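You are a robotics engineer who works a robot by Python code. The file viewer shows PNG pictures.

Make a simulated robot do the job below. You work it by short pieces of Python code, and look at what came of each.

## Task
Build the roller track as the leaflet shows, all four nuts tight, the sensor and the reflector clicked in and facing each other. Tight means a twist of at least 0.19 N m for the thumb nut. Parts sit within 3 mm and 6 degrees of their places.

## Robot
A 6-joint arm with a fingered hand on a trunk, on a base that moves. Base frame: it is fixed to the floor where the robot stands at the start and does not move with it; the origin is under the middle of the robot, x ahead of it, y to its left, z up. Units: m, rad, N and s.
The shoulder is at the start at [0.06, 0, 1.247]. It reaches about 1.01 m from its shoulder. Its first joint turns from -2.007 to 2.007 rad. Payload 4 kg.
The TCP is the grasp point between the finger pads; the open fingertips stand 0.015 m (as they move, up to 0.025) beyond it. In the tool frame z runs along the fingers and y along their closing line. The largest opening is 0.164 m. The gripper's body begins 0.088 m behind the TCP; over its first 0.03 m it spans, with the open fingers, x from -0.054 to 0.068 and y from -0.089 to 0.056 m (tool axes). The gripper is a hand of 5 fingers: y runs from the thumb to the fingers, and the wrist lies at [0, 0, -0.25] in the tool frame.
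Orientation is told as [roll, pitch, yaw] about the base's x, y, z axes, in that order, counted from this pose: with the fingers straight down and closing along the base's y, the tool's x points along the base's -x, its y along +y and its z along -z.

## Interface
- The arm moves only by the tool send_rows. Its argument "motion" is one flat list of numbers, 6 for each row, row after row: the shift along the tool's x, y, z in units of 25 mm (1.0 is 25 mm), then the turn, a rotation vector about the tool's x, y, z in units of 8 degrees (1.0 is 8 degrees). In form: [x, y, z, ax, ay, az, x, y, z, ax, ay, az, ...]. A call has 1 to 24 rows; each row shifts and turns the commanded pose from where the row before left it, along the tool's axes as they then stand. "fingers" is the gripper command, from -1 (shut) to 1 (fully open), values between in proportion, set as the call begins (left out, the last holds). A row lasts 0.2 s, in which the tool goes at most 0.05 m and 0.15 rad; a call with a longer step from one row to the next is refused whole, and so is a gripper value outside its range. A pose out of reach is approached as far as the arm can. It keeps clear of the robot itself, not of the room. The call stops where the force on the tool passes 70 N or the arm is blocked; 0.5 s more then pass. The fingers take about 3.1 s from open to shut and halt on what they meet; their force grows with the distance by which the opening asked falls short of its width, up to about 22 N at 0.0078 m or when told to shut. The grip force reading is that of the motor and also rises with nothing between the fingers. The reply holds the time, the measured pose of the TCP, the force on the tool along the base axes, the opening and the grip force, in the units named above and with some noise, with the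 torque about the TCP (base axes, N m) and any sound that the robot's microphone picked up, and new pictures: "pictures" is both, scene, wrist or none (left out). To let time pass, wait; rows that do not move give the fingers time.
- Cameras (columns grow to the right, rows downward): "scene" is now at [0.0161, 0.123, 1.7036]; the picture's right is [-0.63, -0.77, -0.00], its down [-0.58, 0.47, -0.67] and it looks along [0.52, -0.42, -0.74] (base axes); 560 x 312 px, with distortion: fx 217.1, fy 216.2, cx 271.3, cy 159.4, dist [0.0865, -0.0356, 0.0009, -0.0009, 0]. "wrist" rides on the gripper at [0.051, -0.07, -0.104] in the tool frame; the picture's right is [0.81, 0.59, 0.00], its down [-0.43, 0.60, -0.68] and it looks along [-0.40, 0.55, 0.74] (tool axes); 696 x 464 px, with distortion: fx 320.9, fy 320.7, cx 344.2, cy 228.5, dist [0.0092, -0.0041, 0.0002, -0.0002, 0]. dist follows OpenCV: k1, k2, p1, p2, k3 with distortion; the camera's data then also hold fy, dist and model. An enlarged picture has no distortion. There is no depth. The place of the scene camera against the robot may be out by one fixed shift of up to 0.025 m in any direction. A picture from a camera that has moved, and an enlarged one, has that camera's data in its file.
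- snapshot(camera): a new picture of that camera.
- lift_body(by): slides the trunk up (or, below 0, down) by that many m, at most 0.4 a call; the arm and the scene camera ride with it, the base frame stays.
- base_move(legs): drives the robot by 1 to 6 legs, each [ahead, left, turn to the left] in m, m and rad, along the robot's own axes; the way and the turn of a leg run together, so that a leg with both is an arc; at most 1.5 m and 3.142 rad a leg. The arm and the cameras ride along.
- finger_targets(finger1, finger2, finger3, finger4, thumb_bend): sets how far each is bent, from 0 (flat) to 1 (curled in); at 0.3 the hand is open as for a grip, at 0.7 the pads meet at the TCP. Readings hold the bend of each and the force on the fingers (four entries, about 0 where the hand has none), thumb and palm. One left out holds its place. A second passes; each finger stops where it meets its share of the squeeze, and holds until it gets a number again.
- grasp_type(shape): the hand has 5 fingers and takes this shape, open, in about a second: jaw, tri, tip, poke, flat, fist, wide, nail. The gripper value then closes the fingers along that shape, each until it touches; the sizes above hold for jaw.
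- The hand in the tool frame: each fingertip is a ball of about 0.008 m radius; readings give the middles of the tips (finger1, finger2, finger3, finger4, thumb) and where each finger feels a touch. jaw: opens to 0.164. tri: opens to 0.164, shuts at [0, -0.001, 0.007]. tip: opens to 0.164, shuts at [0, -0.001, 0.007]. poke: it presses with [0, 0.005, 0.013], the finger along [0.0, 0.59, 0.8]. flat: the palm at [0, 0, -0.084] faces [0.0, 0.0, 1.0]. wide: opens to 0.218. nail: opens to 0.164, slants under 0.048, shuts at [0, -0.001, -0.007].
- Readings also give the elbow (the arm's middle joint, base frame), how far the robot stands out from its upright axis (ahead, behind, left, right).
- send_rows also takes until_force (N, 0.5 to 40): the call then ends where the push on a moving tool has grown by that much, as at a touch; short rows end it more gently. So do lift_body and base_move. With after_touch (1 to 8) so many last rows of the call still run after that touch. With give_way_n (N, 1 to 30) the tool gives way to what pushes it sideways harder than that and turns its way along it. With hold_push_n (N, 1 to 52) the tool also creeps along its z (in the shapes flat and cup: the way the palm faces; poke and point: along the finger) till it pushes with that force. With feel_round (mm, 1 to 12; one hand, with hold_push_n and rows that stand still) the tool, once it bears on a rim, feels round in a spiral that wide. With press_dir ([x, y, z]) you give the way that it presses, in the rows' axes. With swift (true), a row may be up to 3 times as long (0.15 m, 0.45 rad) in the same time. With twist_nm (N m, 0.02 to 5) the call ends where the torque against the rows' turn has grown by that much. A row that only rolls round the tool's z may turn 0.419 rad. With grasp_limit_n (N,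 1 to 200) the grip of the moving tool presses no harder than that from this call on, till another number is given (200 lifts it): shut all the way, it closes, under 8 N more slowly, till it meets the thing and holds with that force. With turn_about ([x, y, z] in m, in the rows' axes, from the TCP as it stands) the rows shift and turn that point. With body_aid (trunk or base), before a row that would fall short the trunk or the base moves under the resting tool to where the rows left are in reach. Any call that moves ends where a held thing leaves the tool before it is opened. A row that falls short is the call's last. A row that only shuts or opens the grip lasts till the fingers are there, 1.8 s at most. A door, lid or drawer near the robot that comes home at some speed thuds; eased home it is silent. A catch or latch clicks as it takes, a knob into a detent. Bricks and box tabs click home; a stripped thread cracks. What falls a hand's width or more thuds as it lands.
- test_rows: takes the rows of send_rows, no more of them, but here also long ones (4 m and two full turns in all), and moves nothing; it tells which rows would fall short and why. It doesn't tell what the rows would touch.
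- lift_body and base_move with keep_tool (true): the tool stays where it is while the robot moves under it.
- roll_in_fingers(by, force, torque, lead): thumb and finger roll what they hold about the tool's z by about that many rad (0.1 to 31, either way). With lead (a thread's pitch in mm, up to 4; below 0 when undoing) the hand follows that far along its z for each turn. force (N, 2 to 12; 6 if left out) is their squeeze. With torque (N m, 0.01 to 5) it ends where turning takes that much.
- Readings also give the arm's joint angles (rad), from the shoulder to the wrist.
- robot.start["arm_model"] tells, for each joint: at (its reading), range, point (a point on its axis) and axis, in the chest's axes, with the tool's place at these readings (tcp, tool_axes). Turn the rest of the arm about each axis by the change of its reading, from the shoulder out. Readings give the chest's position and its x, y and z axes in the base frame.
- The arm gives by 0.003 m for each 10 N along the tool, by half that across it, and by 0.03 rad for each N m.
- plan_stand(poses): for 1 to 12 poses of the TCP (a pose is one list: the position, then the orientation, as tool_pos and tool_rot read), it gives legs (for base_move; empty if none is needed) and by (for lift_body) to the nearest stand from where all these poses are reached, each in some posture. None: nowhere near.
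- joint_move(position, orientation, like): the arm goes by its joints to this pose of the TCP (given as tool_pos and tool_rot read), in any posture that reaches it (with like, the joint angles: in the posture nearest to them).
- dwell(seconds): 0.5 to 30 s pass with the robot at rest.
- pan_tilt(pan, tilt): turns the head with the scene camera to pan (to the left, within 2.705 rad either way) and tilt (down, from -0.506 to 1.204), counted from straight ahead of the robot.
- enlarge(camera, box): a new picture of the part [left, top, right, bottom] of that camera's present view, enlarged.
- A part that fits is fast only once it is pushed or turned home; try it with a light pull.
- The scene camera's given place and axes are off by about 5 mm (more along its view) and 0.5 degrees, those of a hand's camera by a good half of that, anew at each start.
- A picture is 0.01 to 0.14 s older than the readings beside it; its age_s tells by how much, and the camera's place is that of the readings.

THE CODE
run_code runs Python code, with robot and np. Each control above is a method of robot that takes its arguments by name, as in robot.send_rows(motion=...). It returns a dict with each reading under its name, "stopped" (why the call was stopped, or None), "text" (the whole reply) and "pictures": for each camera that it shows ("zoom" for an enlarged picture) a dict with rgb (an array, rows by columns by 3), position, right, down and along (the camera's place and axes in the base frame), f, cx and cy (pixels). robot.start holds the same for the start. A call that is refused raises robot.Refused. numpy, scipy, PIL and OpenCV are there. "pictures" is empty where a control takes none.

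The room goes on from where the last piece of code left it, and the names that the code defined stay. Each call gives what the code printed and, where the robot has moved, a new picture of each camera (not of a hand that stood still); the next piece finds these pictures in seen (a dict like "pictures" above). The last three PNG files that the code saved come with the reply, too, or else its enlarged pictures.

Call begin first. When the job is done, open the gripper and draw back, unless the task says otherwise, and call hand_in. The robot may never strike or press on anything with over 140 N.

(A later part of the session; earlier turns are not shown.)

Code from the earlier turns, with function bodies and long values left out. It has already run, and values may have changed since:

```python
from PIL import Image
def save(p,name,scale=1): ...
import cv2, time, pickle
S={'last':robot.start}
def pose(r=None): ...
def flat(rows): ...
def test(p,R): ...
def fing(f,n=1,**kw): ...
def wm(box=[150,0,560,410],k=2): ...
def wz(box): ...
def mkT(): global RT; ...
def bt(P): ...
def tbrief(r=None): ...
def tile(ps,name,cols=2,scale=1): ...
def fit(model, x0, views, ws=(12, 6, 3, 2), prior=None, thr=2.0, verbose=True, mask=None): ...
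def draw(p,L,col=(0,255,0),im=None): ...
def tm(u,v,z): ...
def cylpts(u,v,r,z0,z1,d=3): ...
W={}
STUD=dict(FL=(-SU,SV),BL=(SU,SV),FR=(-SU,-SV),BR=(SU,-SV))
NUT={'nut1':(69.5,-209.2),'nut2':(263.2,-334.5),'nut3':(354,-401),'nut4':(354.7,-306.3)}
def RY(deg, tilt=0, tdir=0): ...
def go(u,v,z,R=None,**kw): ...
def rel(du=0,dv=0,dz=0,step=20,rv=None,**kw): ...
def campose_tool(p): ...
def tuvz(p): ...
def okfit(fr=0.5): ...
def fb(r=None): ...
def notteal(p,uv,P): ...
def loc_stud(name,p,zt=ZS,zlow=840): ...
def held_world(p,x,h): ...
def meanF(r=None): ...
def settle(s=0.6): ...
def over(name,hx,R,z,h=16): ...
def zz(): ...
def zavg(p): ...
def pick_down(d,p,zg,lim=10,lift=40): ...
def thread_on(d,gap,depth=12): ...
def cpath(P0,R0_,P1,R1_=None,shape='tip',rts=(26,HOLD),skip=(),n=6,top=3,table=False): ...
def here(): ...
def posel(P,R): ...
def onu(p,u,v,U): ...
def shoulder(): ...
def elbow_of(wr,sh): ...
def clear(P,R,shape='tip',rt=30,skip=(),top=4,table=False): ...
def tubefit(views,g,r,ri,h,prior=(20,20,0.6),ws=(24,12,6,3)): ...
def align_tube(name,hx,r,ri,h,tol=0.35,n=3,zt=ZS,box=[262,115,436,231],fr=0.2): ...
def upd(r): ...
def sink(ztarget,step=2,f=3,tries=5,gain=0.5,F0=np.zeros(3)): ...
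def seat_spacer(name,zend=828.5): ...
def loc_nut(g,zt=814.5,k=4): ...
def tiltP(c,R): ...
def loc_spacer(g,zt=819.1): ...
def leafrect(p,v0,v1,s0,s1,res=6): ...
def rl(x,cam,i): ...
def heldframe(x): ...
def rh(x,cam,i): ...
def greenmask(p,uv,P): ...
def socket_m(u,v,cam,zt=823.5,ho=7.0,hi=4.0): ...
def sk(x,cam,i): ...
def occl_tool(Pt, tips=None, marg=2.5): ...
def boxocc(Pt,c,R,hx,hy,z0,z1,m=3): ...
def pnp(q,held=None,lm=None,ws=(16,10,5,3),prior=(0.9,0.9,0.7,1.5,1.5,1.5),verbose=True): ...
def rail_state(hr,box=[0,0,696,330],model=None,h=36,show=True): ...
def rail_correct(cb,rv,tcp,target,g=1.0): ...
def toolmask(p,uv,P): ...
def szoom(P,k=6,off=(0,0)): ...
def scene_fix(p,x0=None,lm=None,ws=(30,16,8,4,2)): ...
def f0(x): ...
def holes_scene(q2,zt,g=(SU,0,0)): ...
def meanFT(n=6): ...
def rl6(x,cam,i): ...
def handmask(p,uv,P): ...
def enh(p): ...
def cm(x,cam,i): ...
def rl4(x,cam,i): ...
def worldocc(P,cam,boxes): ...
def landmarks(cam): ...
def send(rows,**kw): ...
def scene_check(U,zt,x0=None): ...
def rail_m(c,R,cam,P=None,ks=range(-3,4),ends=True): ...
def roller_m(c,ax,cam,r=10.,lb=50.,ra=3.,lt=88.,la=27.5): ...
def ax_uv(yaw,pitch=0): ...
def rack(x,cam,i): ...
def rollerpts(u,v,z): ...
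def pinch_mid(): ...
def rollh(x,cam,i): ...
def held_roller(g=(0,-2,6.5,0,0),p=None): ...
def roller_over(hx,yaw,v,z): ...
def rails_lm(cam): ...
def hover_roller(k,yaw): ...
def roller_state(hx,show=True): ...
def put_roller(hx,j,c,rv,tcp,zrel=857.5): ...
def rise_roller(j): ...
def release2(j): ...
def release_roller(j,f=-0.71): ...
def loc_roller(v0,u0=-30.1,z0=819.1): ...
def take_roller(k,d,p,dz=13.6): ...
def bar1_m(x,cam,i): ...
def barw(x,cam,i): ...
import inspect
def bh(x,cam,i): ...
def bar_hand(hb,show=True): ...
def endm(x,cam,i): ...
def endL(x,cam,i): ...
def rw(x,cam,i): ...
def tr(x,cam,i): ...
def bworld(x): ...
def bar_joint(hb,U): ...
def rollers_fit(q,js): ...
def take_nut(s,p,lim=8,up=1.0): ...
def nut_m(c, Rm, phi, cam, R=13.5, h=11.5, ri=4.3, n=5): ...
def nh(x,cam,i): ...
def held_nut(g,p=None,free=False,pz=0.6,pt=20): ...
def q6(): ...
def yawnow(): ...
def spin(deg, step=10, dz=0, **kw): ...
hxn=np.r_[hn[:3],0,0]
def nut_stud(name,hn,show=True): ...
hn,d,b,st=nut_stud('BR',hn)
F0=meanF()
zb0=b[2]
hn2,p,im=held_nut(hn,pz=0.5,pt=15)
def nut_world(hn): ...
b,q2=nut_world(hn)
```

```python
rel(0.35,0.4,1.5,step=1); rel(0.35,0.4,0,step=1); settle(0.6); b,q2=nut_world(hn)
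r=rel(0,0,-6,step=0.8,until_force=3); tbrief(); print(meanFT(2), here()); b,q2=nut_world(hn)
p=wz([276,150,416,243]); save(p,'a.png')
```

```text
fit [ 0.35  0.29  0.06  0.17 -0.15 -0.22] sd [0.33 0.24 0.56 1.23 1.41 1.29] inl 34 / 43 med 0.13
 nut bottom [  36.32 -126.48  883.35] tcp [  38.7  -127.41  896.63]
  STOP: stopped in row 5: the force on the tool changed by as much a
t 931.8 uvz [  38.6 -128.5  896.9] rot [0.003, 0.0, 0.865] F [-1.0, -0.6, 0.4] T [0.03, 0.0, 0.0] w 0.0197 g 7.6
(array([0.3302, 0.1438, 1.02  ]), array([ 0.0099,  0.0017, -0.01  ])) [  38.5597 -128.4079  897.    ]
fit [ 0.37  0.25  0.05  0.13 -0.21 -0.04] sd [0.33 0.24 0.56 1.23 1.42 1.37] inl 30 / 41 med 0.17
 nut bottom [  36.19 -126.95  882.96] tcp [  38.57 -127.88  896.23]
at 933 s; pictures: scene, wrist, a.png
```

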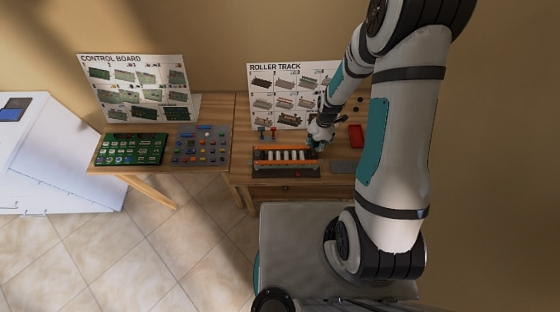

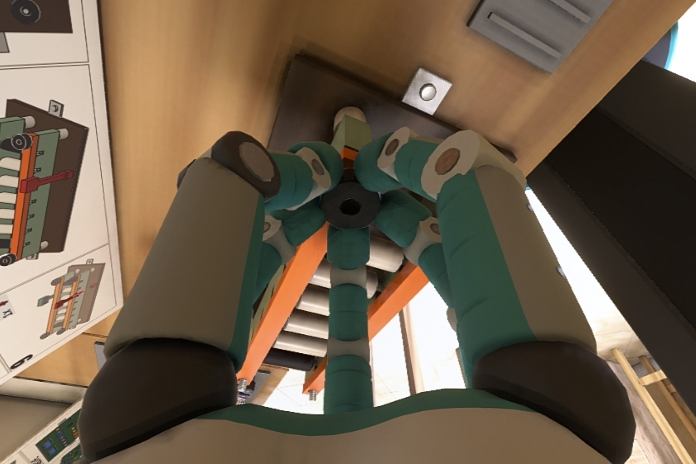

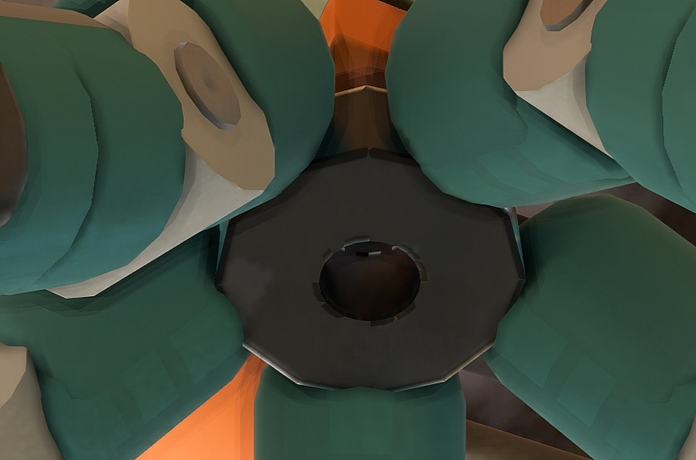

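```python
r=upd(robot.send_rows(motion=[0]*6*3,hold_push_n=5,feel_round=3)); print(r['text'][:700]); tbrief(); fb()
settle(0.6); print(meanF()); b,q2=nut_world(hn)
hn2,p,im=held_nut(hn,pz=0.7,pt=25); Image.fromarray(cv2.resize(im,None,fx=1.6,fy=1.6)).save('a.png')
```

```text
>> the tool went since the first touch: [-0.0014, 0.0009, -0.0048]
time_s: 936.2
tool_pos: [0.5035, -0.1921, 0.8922]
tool_rot: [0.01, 0.004, 0.865]
ft_force: [-1.0, 0.4, 0.3]
mean force: [-1.13, 0.44, 2.51]
wrist_torque: [0.0, 0.03, 0.0]
width: 0.021
grip_force: 8.0
shape: jaw
bend: [0.65, 0.64, 0.65, 0.66, 0.65]
finger forces: [8.2, 8.9, 8.1, 6.4, 9.2, 0.0]
fingertips: [[0.0178, -0.006, 0.0063], [0.0111, 0.0151, 0.0068], [-0.0099, 0.015, 0.0072], [-0.0161, -0.005, 0.0058], [0.0002, -0.0184, 0.0064]]
touch: [[0.0134, -0.0043, 0.0059], [0.0097, 0.0103, 0.007], [-0.0083, 0.0102, 0.0064], [-0.0117, -0.0031, 0.0051], [0.0018, -0.0125, 0.0072]]
joint angles: [0.009, 0.703, 0.0, 2.093, 0.009, 0.356, -2.628]
elbow: [0.3348, -0.1661, 1.5085]
joints allow a turn abo
t 936.2 uvz [  36.8 -126.2  892.2] rot [0.01, 0.004, 0.865] F [-1.0, 0.4, 0.3] T [0.0, 0.03, 0.0] w 0.021 g 8.0
w 0.021 g 8.0 ff [8.2, 8.9, 8.1, 6.4, 9.2, 0.0] tips [[17.8, -6.0, 6.3], [11.1, 15.1, 6.8], [-9.9, 15.0, 7.2], [-16.1, -5.0, 5.8], [0.2, -18.4, 6.4]]
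[-0.1056  0.7226  0.22  ]
fit [ 0.97  2.26  0.08  0.66 -0.48 -0.4 ] sd [0.32 0.2  0.51 1.17 1.42 1.32] inl 35 / 41 med 0.19
 nut bottom [  34.27 -122.2   878.85] tcp [  36.75 -123.11  892.11]
 nut in hand [  0.42   2.69   3.02  11.79  -1.52 440.44] sd [ 0.2   0.28  0.43 10.89 11.29 30.11] 44 / 121
at 937 s; pictures: scene, wrist, a.png
```

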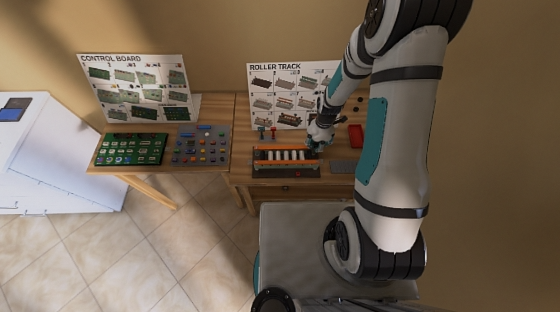

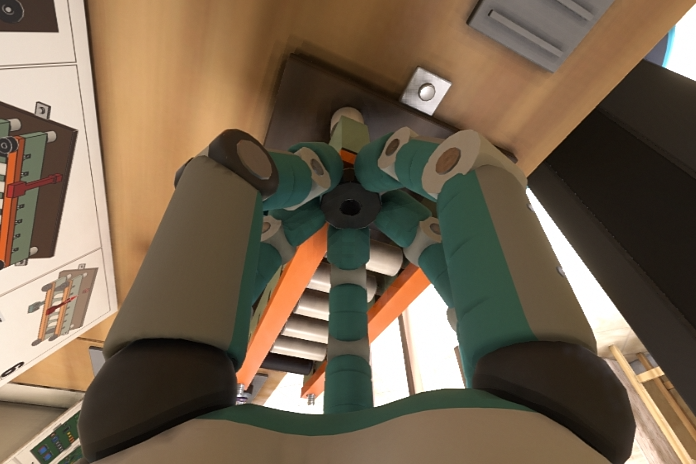

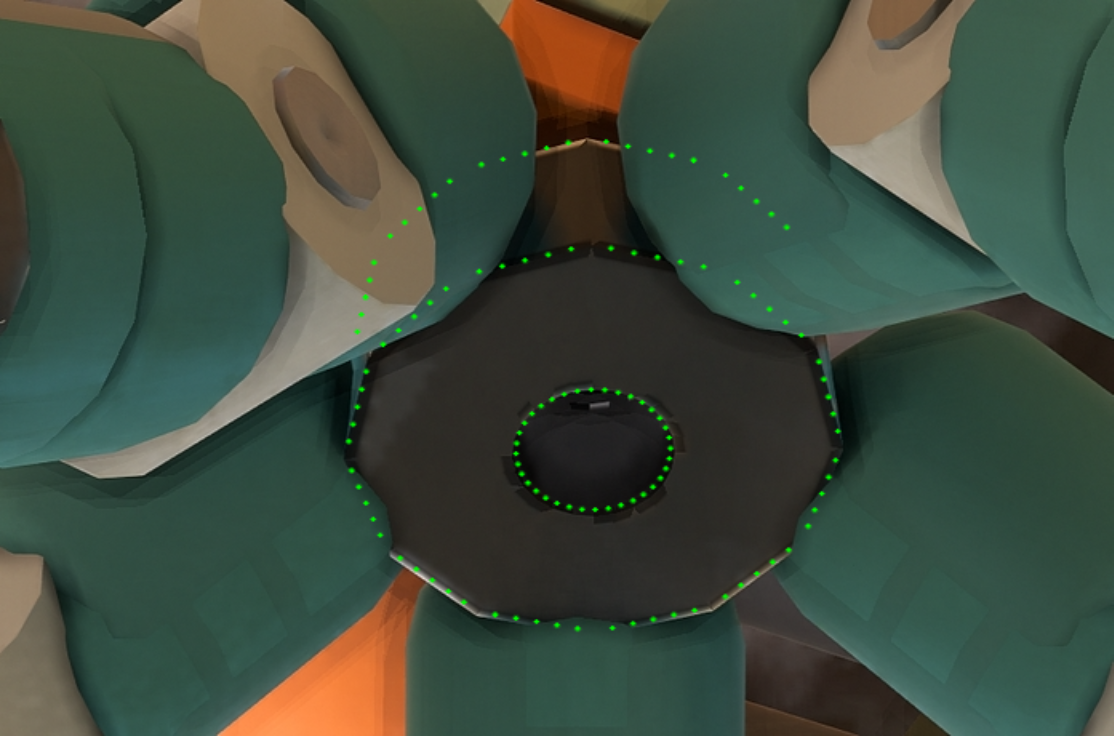

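```python
def turn(deg,about=(0,0),step=10,tw=0.2,push=3,verbose=True):
    n=int(np.ceil(abs(deg)/step)); kw=dict(twist_nm=tw)
    if push: kw['hold_push_n']=push
    if np.any(about): kw['turn_about']=[about[0]/1000,about[1]/1000,0]
    y0=q6(); r=upd(robot.send_rows(motion=flat([[0,0,0,0,0,deg/8/n]]*n),**kw))
    head=r['text'].split('time_s')[0].strip()
    if verbose: print(' turned',round(np.degrees(q6()-y0),1),'q6',q6(),'uvz',np.round(here(),1),'F',np.round(np.array(r['ft_force'])@RT,1),'T',r['wrist_torque'],'g',r['grip_force'],head[:160], [ (k,r[k]) for k in r if 'sound' in k.lower()])
    return r
r=turn(60,about=(1.3,1.0)); settle(0.5); print(meanF())
r=turn(60,about=(1.3,1.0)); settle(0.5); print(meanF())
hn2,p,im=held_nut(hn,pz=0.7,pt=25); Image.fromarray(cv2.resize(im,None,fx=1.6,fy=1.6)).save('a.png')
```

```text
turned 59.6 q6 -1.588 uvz [  39.3 -129.   892. ] F [0.2 1.2 2.8] T [-0.01, -0.03, 0.04] g 7.7  []
[0.1517 1.0517 2.52  ]
 turned 60.5 q6 -0.531 uvz [  37.2 -130.   892.3] F [2.2 0.6 4.5] T [0.03, -0.04, 0.02] g 8.3  []
[2.3556 0.9282 4.22  ]
 nut in hand [  0.55   2.73   2.86 -11.12 -16.03 448.3 ] sd [ 0.24  0.36  0.53 11.07 13.28 32.63] 39 / 121
at 942 s; pictures: scene, wrist, a.png
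```

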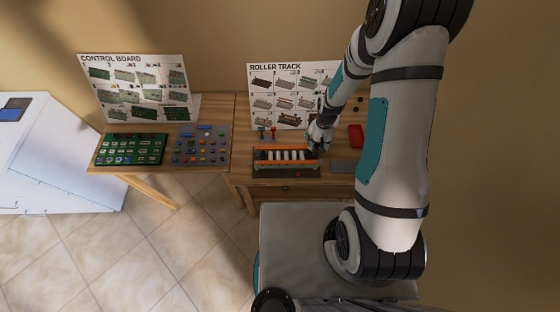

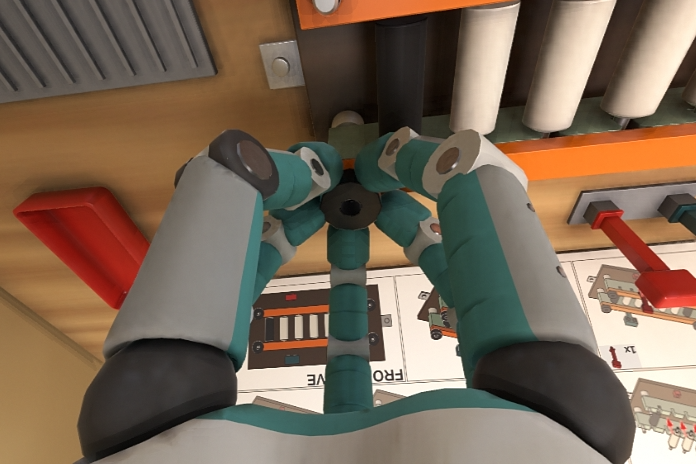

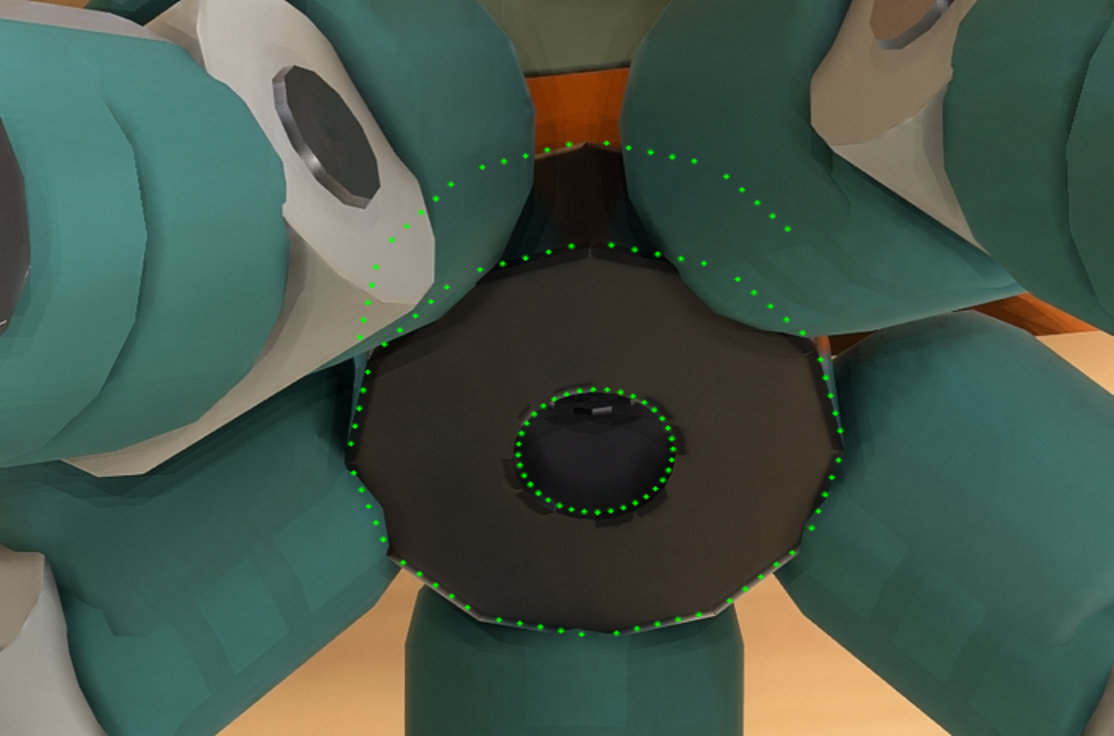

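```python
def relieve(thr=1.2,gain=0.3):
    settle(0.5); F=meanF(); 
    if np.linalg.norm(F[:2])>thr:
        d=np.clip(F[:2]*gain,-1.2,1.2); rel(d[0],d[1],0,step=2)
    return F
for k in range(3):
    print(np.round(relieve(),2)); r=turn(63,about=(1.3,1.0))
    if r['stopped']: break
print(np.round(relieve(),2))
hn2,p,im=held_nut(hn,pz=0.7,pt=25); Image.fromarray(cv2.resize(im,None,fx=1.6,fy=1.6)).save('a.png'); print(tuvz(p))
```

```text
[2.89 1.32 2.45]
 turned 63.5 q6 0.576 uvz [  36.3 -129.7  892.4] F [ 0.9 -1.2  3.3] T [-0.02, -0.03, 0.02] g 7.6  []
[ 1.1  -1.36  2.76]
 turned 62.6 q6 1.667 uvz [  36.  -129.4  891.7] F [-1.  -0.3  3.2] T [-0.02, -0.01, 0.03] g 7.9  []
[-1.33 -0.23  2.99]
 turned 63.1 q6 2.766 uvz [  35.4 -127.9  890.1] F [-1.9  1.4  2.5] T [0.02, -0.01, 0.0] g 8.6  []
[-1.76  0.66  2.85]
 nut in hand [  0.31   2.78   2.8   -3.24   7.18 452.82] sd [ 0.27  0.39  0.58 13.51 11.93 41.94] 32 / 121
[  35.6508 -128.065   891.5897]
at 952 s; pictures: scene, wrist, a.png
```

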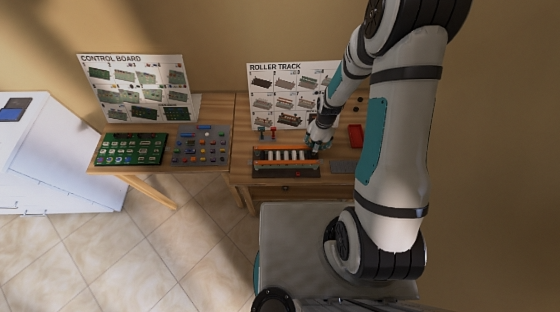

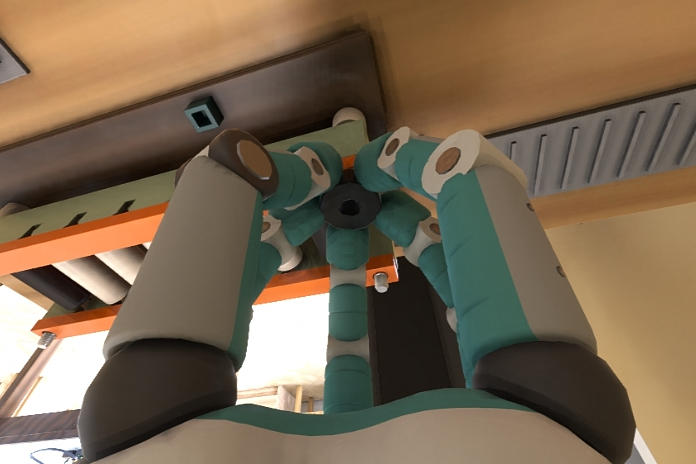

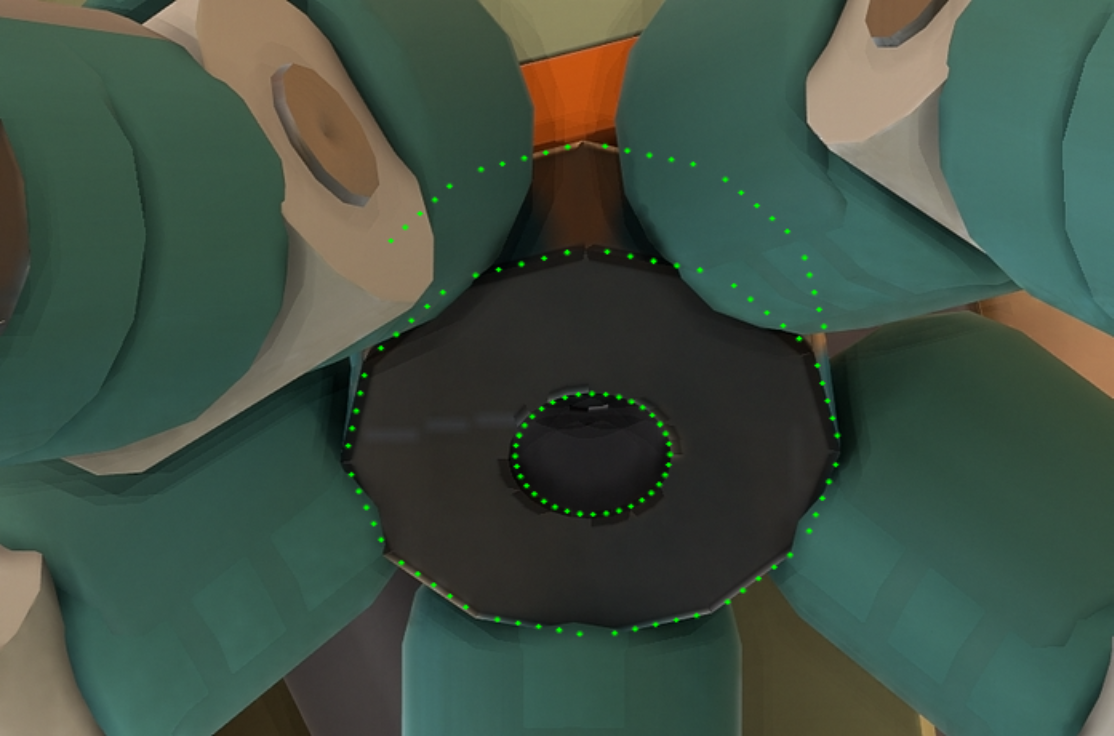

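```python
r=rel(0,0,3,step=0.5,until_force=5); tbrief(); settle(0.5); print(meanF())
rel(0,0,-0.6,step=1); settle(0.5); print(meanF())
fing(-0.55); fb(); settle(0.6); print(meanF())
p=wz([276,150,416,243]); hn2,p,im=held_nut(hn,p=p,pz=1.5,pt=15); Image.fromarray(cv2.resize(im,None,fx=1.6,fy=1.6)).save('a.png'); print(tuvz(p))
```

```text
t 954.0 uvz [  37.3 -127.   893.4] rot [0.011, -0.007, 1.754] F [1.1, 0.8, -3.8] T [0.02, 0.0, 0.01] w 0.0206 g 8.0
[ 0.1268  1.3112 -3.89  ]
[-0.1863  1.1856 -1.64  ]
w 0.0369 g 0.1 ff [0.1, 0.0, 0.0, 0.0, 0.0, 0.0] tips [[24.7, -7.5, 5.8], [16.0, 22.1, 7.1], [-15.9, 20.6, 7.9], [-26.1, -8.9, 6.0], [0.1, -25.7, 7.1]]
[-0.0515  0.2955  0.03  ]
 nut in hand [  0.05   2.54   3.49   6.6   -9.1  444.17] sd [ 0.12  0.18  0.28  7.11  7.51 18.49] 84 / 121
[  35.6963 -127.0435  892.1632]
at 958 s; pictures: scene, wrist, a.png
```

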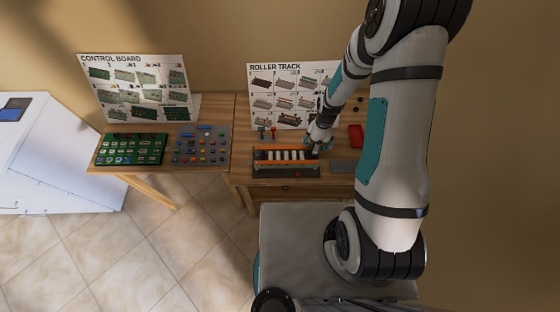

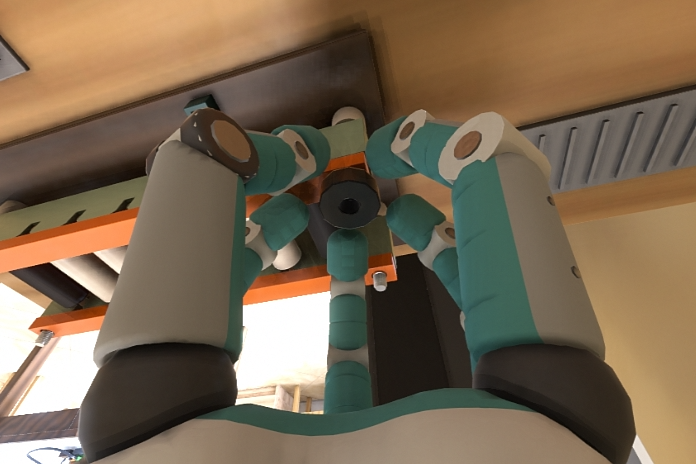

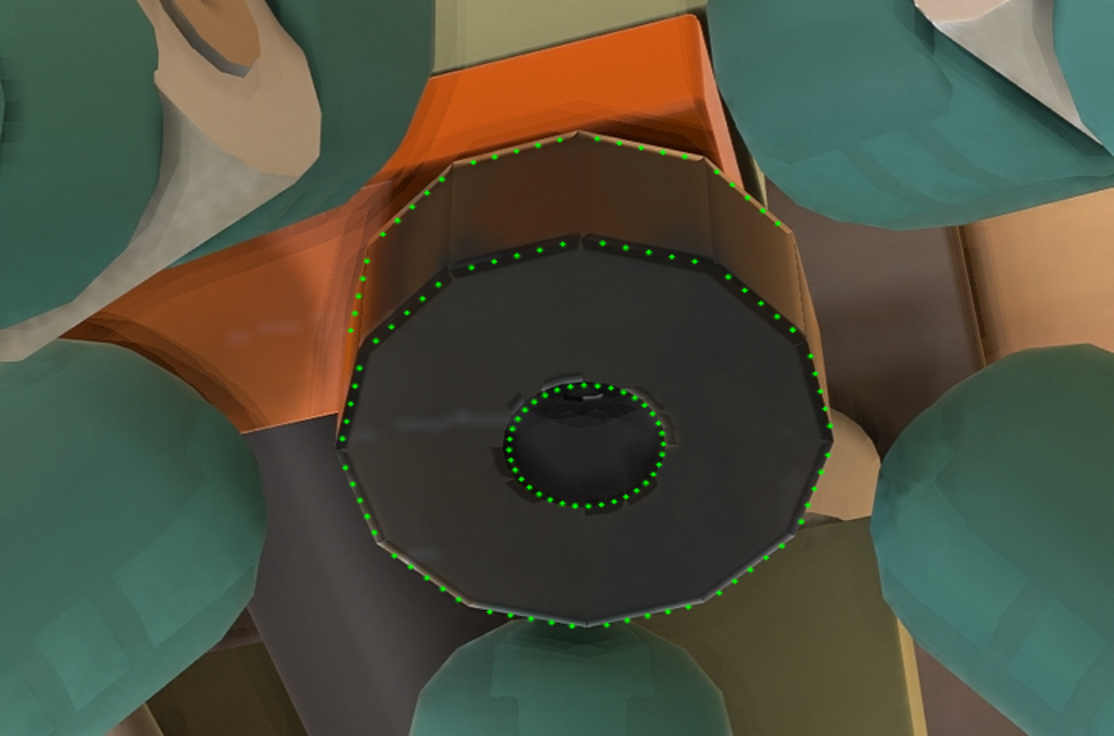

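```python
views=[p]
for dg in(-105,-105,-100):
    spin(dg,step=20); settle(0.6); views.append(wz([276,150,416,243])); print(q6(),np.round(here(),1),np.round(meanF(),2))
def nw(x,cam,i): return nut_m(tm(*x[:3]),RT,x[3],cam,R=x[4],h=x[5],ri=x[6])
best=None
for ph in np.arange(0,523,87):
    S['nphi']=ph; x=fit(nw,[36.1,-128.4,890,ph,13.8,10.2,4.3],views,ws=(24,16,10,6),prior=[3,3,3,100,0.5,1,0.3],mask=notteal,thr=1.0,verbose=False)
    if best is None or S['fit']['inl']>best[0]['inl']: best=(S['fit'],x,ph)
print(best); x=best[1]; S['nphi']=best[2]
tile([draw(v,nw(x,v['position'],0)) for v in views],'a.png')
for v in views:
    t,R=campose_tool(v); h_,_,_=held_nut([0.5,2.4,3.3,0,0,None],p=v,pz=0.01,pt=3); print(np.round(bt(t+R@h_[:3]/1000)*1000,2), np.round(bt(t)*1000,2))
```

```text
0.927 [  37.2 -126.9  893.8] [ 0.05 -0.    0.01]
-0.897 [  37.  -128.6  891.9] [-0.32 -0.13 -0.01]
-2.658 [  36.6 -128.2  891.8] [0.1  0.22 0.18]
({'sd': array([ 0.0224,  0.0219,  0.0306, 11.1029,  0.0221,  0.0962,  0.0283]), 'inl': 169, 'n': 484, 'med': 1.5645201550557373}, array([  36.685 , -128.2949,  893.1819,  249.3474,   13.4166,   11.5314,    4.4135]), np.int64(174))
 nut in hand [  0.33   1.96   3.3   -0.53   0.11 -74.55] sd [ 0.04  0.04  0.01  2.63  2.63 15.91] 92 / 121
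[  33.93 -128.02  888.88] [  35.7  -127.04  892.16]
 nut in hand [ -0.97   3.35   3.3   -0.12   0.21 174.48] sd [ 0.04  0.04  0.01  2.8   2.85 18.39] 78 / 121
[  37.1  -131.34  889.54] [  35.99 -128.06  892.87]
 nut in hand [ -0.69   0.95   3.3   -0.49  -0.93 435.65] sd [ 0.04  0.04  0.01  2.68  2.8  14.76] 82 / 121
[  39.34 -126.59  889.51] [  38.25 -126.89  892.83]
 nut in hand [  0.56   1.35   3.3   -0.36  -0.13 258.28] sd [ 0.04  0.04  0.01  2.74  2.85 16.37] 78 / 121
[  34.7  -125.86  889.85] [  36.19 -126.06  893.13]
at 964 s; pictures: scene, wrist, a.png
```

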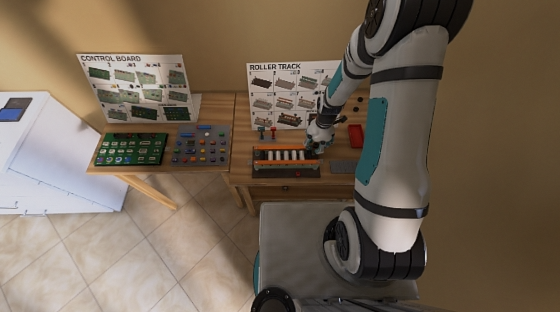

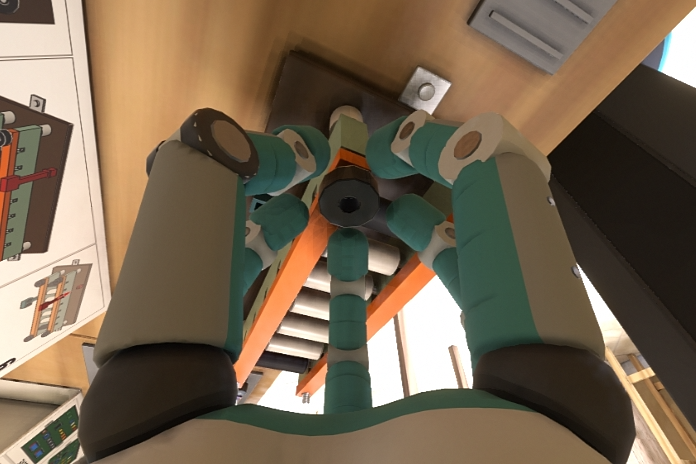

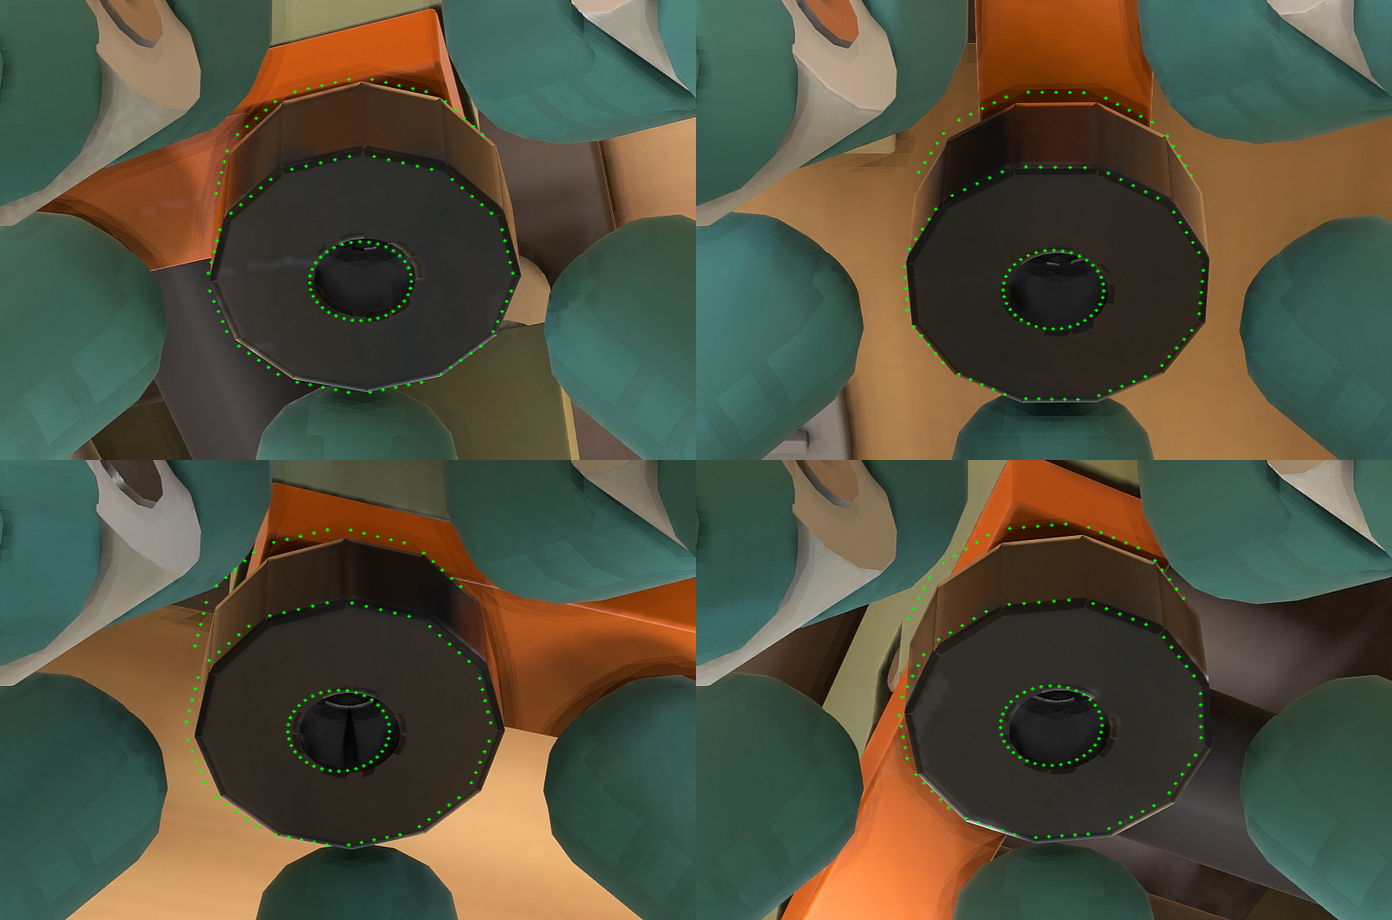

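```python
NP=dict(R=13.55,h=10.0,ri=4.25)
def nut_here(show=False):
    # nut on its stud, seen with open fingers: offset in the tool frame (top centre)
    settle(0.5); p=wz([276,150,416,243]); h_,_,im=held_nut([0.3,0,1.5,0,0,None],p=p,pz=3,pt=3); 
    if show: Image.fromarray(im).save('a.png')
    return h_,p
def stroke(lim=4,tw=0.1,step=10,push=2,q_end=2.85):
    fing(-1,grasp_limit_n=lim); send([[0]*6]*2); fb(); F=relieve()
    y0=q6(); stopped=False
    while q6()<q_end-0.15 and not stopped:
        dg=min(110,np.degrees(q_end-q6())); r=turn(dg,step=step,tw=tw,push=push)
        stopped=bool(r['stopped'])
        if not stopped: relieve()
    return stopped,np.degrees(q6()-y0)
def rewind(q_to=-2.8,f=-0.55):
    fing(f); assert S['last']['grip_force']<1.5 and S['last']['width']>0.033
    spin(np.degrees(q_to-q6()),step=22)
rel(0,0,1.5,step=2)
h_,p=nut_here(); print(tuvz(p))
st,dg=stroke(); print(st,dg)
```

```text
nut in hand [  1.28  -0.34   1.77  -0.19   0.01 265.48] sd [ 0.14  0.17  0.28  2.78  2.87 20.5 ] 81 / 121
[  37.0053 -127.1798  892.8702]
w 0.0216 g 3.4 ff [2.7, 3.8, 3.2, 2.9, 4.4, 0.1] tips [[19.9, -5.4, 6.6], [10.2, 15.2, 7.0], [-10.3, 15.4, 6.7], [-17.0, -6.5, 5.9], [0.7, -19.4, 6.7]]
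 turned 111.1 q6 -0.717 uvz [  37.  -128.4  893.2] F [ 3.2 -2.1  0.6] T [-0.03, -0.02, 0.0] g 3.7  []
 turned 109.9 q6 1.197 uvz [  36.7 -129.   892.9] F [-0.1 -2.4  3.7] T [-0.03, -0.01, 0.01] g 3.4  []
 turned 94.5 q6 2.847 uvz [  36.8 -128.5  892.5] F [-2.3  0.9  2.1] T [0.04, 0.03, 0.03] g 3.9  []
False 315.29867466049205
at 978 s; pictures: scene, wrist, 2014_zoom.png
```

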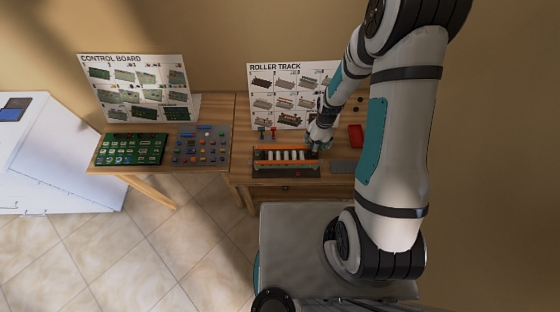

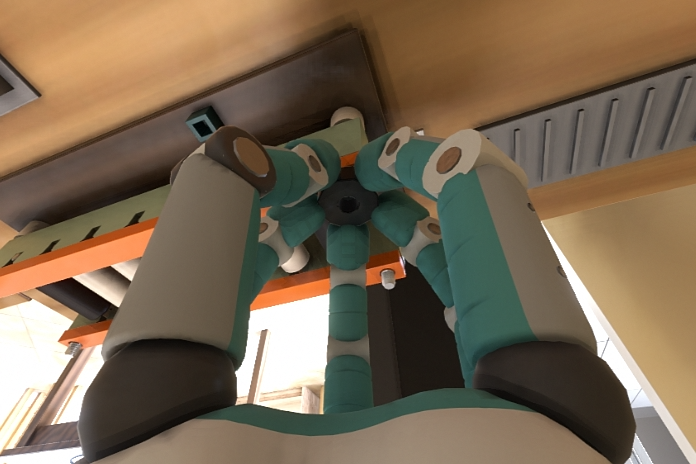

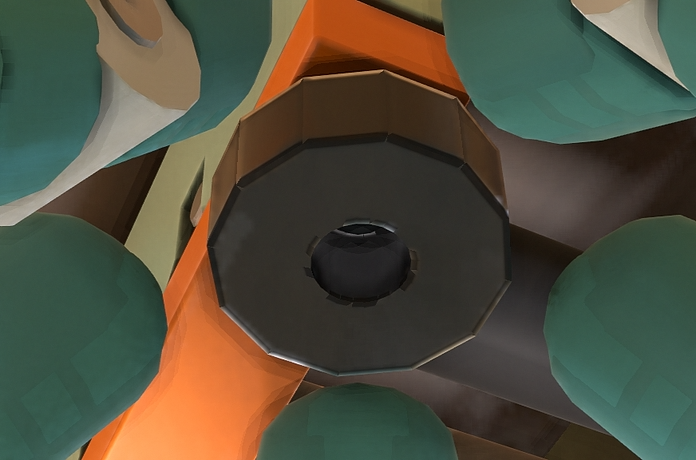

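```python
def recentre(zt=2.2,show=False):
    h_,p=nut_here(show); R=RT.T@pose()[1]; d=R@np.array([h_[0],h_[1],h_[2]-zt]); top=tuvz(p)[2]-h_[2]
    print('  top',round(top,1),'move',np.round(d,1))
    assert np.abs(d).max()<5
    if np.linalg.norm(d)>0.7: rel(*d,step=3)
    return top
for k in range(2):
    rewind(); top=recentre(show=True)
    st,dg=stroke(); print(st,dg)
    if st: break
```

```text
nut in hand [  1.23  -0.31   1.02  -0.7   -0.41 399.87] sd [ 0.11  0.15  0.24  2.73  2.86 17.13] 87 / 121
  top 891.2 move [-0.1 -1.3  1.2]
w 0.0223 g 3.6 ff [2.6, 3.6, 3.9, 4.3, 3.1, 0.1] tips [[18.1, -5.8, 5.6], [11.1, 16.3, 6.8], [-10.8, 14.6, 6.9], [-17.9, -5.4, 7.3], [-0.1, -20.3, 5.5]]
 turned 109.9 q6 -0.887 uvz [  36.5 -128.9  891.1] F [1.2 1.4 3.1] T [-0.01, -0.04, 0.03] g 3.8  []
 turned 110.4 q6 1.042 uvz [  36.1 -130.4  891.5] F [ 0.9 -3.2  2.6] T [0.0, -0.04, 0.02] g 3.4  []
 turned 104.3 q6 2.862 uvz [  35.6 -130.2  891. ] F [-0.2  0.7  2.4] T [0.0, 0.02, 0.04] g 4.2  []
False 324.63788672112446
 nut in hand [ 0.95 -0.28  0.71 -0.05 -0.79 11.48] sd [ 0.13  0.17  0.27  2.78  2.83 17.56] 86 / 121
  top 890.1 move [-0.1 -1.   1.5]
w 0.0202 g 2.9 ff [2.2, 3.0, 4.4, 3.8, 3.9, 0.0] tips [[17.4, -6.3, 7.1], [11.8, 15.6, 7.4], [-10.8, 16.1, 8.2], [-18.1, -6.2, 7.5], [-0.5, -18.0, 6.7]]
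 turned 109.3 q6 -0.899 uvz [  36.7 -129.   891.4] F [-2.4  3.3  2.9] T [0.09, -0.03, 0.04] g 4.5  []
 turned 110.1 q6 1.025 uvz [  38.  -127.9  890. ] F [4.  0.7 1.4] T [0.0, 0.0, 0.02] g 3.9  []
 turned 103.7 q6 2.843 uvz [  37.5 -128.8  889.4] F [ 0.6 -3.5  2.6] T [-0.01, -0.02, 0.01] g 3.9  []
False 323.5492669103759
at 1016 s; pictures: scene, wrist, a.png
```

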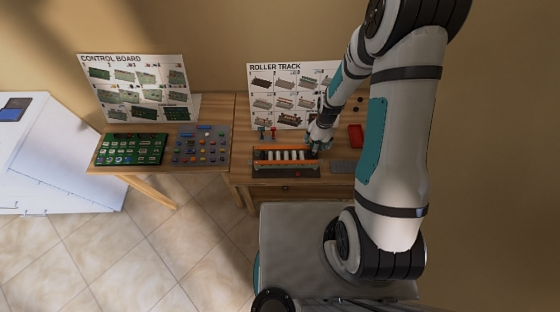

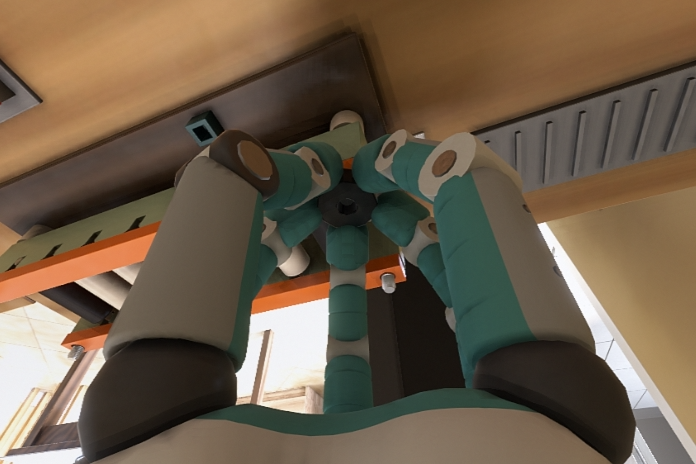

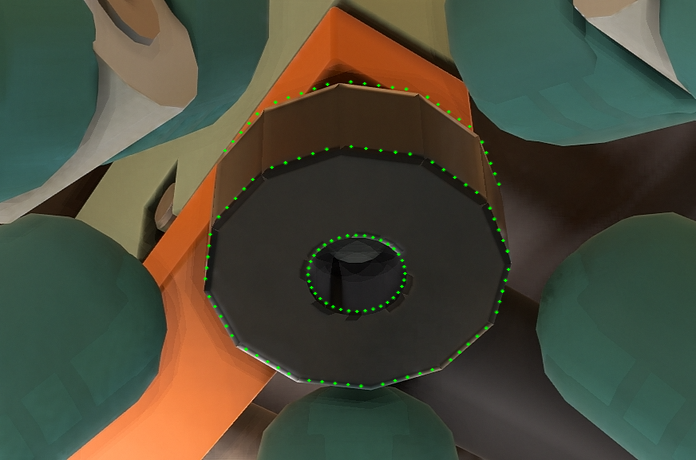

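```python
for k in range(2):
    rewind(); top=recentre(zt=2.5,show=True)
    st,dg=stroke(step=8); print(st,dg)
    if st: break
print(S['last']['text'][:400]); print(meanFT(4))
```

```text
nut in hand [  1.11   0.08   0.74  -0.25  -0.56 129.1 ] sd [ 0.13  0.17  0.27  2.8   2.81 17.89] 82 / 121
  top 888.2 move [-0.5 -1.   1.8]
w 0.0186 g 4.1 ff [3.0, 3.1, 3.5, 4.4, 5.6, 0.0] tips [[17.7, -6.5, 7.3], [11.1, 15.4, 6.5], [-11.1, 16.1, 7.3], [-17.9, -5.8, 6.9], [-0.6, -18.1, 6.7]]
 turned 110.0 q6 -0.874 uvz [  36.  -130.   891.4] F [-3.8  0.3  1.5] T [-0.01, -0.01, 0.0] g 4.2  []
 turned 80.3 q6 0.525 uvz [  35.9 -129.4  889.6] F [-1.   2.6  0.4] T [-0.01, 0.01, 0.13] g 4.6  []
True 190.16469220392023
time_s: 1032.2
tool_pos: [0.5021, -0.1951, 0.8896]
tool_rot: [-0.012, -0.005, -2.292]
ft_force: [-0.5, 2.7, 0.4]
wrist_torque: [-0.01, 0.01, 0.13]
width: 0.0196
grip_force: 4.6
shape: jaw
bend: [0.65, 0.64, 0.65, 0.65, 0.66]
finger forces: [3.2, 5.4, 3.7, 3.2, 5.4, 0.0]
fingertips: [[0.0182, -0.0056, 0.0057], [0.0114, 0.0163, 0.0064], [-0.0097, 0.0165, 0.0064], [-0.017, -0.006, 0.0067], [-0.0004, 
(array([-0.5306,  2.0544, -0.2   ]), array([0.0119, 0.0046, 0.1175]))
at 1034 s; pictures: scene, wrist, a.png
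```

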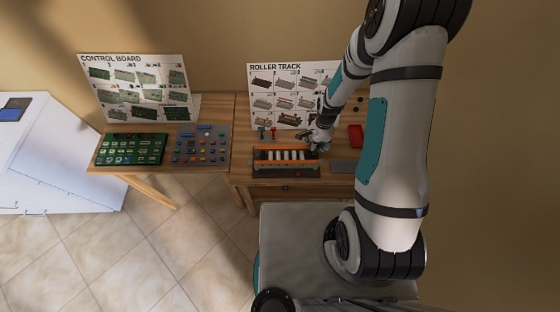

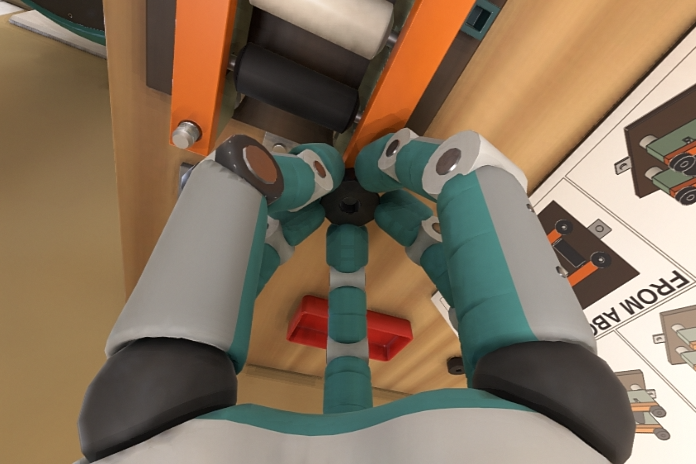

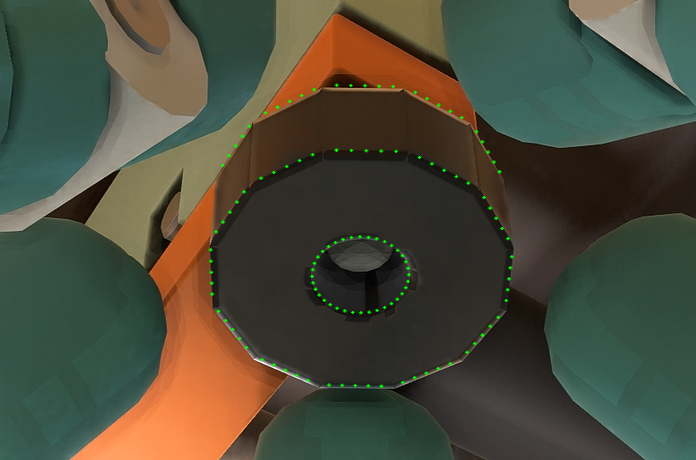

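```python
def Tz(n=6):
    F,T=meanFT(n); return T[2],F
def tighten(target=0.27,lim=10,maxdeg=70):
    fing(-1,grasp_limit_n=lim); send([[0]*6]*3); fb(); relieve(thr=1.5)
    y0=q6(); T,F=Tz(4); print(' start',round(T,3),np.round(F,1)); log=[(0,T)]
    while T<target and np.degrees(q6()-y0)<maxdeg and q6()<2.92:
        dg=3.0 if T<target-0.07 else 1.5
        r=upd(robot.send_rows(motion=flat([[0,0,0,0,0,dg/8/2]]*2)))
        hd=r['text'].split('time_s')[0].strip()
        if hd or 'sound' in r['text'] or 'crack' in r['text']: print(r['text'][:200])
        T,F=Tz(4 if T<target-0.06 else 8); a=np.degrees(q6()-y0); log.append((a,T)); print('  ',round(a,1),round(T,3),np.round(F,1),S['last']['grip_force'])
        assert T<0.42
    return log
log=tighten()
```

```text
w 0.0193 g 9.7 ff [7.9, 10.9, 9.2, 7.8, 10.5, 0.0] tips [[17.3, -4.8, 5.5], [12.0, 16.3, 7.0], [-9.7, 16.5, 6.4], [-17.4, -5.1, 7.7], [0.1, -16.5, 6.8]]
 start 0.1 [-0.3  2.2 -0.2]
   2.2 0.185 [0.  0.4 0. ] 9.5
   5.7 0.19 [ 0.5  1.2 -0.2] 10.0
   9.1 0.208 [ 0.7  0.9 -0.1] 9.6
   10.4 0.195 [0.5 1.1 2.1] 10.1
   14.0 0.197 [ 0.9  1.  -0. ] 10.0
   17.1 0.215 [-0.1  1.  -0. ] 9.8
   18.6 0.217 [-2.3  0.8  0. ] 9.5
   18.9 0.214 [0.1 1.2 0.1] 10.3
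   20.7 0.215 [0.3 1.  2.6] 9.8
   22.4 0.231 [0.4 1.2 2.3] 9.4
   24.1 0.239 [ 0.6  0.9 -0. ] 9.7
   25.6 0.249 [0.4 0.8 0. ] 9.6
   27.4 0.254 [0.8 1.  2. ] 10.2
   29.2 0.26 [0.8 0.9 2.3] 10.3
   30.3 0.265 [3.  1.  0.1] 10.7
   32.1 0.269 [ 1.7  0.8 -0. ] 9.7
   32.6 0.29 [1.  0.5 0. ] 9.9
at 1111 s; pictures: scene, wrist
```

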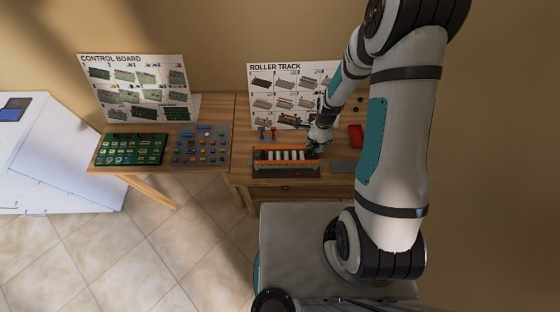

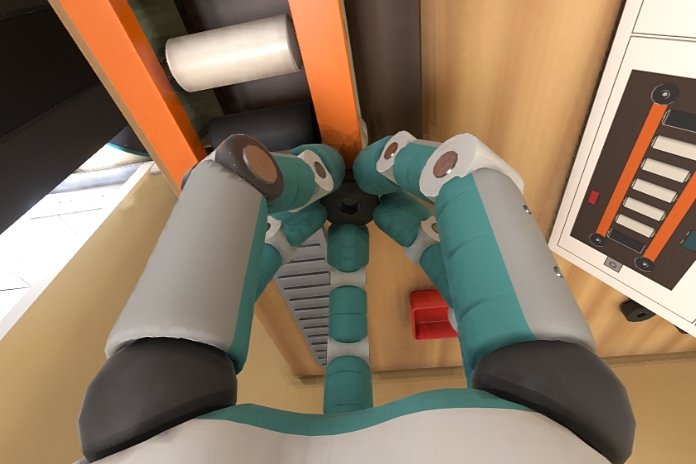

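```python
print(Tz(8))
fing(-0.55); print(Tz(6)); h_,p=nut_here(True); print('top',tuvz(p)[2]-h_[2])
rel(0,0,40,step=8); tbrief()
W['nutBR']=cylpts(*STUD['BR'],13.6,874.5,887.6) if 'cylpts' in globals() and len(inspect.signature(cylpts).parameters)>=5 else None
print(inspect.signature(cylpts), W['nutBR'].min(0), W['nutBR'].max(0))
for n in('nut2','nut3','nut4'):
    for y in(-135,-180,-90):
        t=test(tm(*NUT[n],815),RY(y)); print(n,y,t[:260].replace('\n',' | '))
```

```text
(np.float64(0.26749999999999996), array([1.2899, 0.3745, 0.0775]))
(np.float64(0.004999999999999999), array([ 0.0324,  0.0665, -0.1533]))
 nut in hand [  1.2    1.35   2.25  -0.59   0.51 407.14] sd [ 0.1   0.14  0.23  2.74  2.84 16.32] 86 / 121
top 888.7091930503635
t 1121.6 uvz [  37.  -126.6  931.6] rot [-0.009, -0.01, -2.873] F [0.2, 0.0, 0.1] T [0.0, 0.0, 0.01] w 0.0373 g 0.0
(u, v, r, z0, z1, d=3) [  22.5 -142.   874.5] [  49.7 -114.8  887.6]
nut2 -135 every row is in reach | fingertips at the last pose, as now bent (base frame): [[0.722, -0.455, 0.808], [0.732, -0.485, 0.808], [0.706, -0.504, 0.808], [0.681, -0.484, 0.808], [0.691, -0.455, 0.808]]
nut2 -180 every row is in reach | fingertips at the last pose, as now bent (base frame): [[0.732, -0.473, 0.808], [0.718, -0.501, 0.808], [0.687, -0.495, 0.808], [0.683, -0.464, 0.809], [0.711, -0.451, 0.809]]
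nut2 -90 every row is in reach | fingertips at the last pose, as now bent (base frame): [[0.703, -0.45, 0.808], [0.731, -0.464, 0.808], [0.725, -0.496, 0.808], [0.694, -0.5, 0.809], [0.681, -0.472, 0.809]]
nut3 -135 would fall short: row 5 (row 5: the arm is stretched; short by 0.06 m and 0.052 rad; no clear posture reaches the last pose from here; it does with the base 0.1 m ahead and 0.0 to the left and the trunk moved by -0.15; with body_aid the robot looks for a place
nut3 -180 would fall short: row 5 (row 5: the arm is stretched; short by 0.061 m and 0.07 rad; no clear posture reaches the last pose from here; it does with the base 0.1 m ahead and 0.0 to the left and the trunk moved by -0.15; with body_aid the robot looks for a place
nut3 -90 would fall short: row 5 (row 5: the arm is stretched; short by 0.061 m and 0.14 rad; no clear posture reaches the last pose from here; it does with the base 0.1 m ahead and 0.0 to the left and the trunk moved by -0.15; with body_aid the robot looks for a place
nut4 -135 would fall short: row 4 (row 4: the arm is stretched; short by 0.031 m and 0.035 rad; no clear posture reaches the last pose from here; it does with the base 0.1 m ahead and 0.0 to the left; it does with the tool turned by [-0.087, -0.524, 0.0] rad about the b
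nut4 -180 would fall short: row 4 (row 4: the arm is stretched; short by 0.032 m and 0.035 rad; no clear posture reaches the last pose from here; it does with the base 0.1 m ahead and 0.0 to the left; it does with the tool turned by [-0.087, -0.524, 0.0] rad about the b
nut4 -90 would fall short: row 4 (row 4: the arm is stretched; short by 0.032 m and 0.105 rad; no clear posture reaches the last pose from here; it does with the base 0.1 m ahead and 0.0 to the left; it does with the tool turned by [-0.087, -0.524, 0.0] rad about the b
at 1122 s; pictures: scene, wrist, a.png
```

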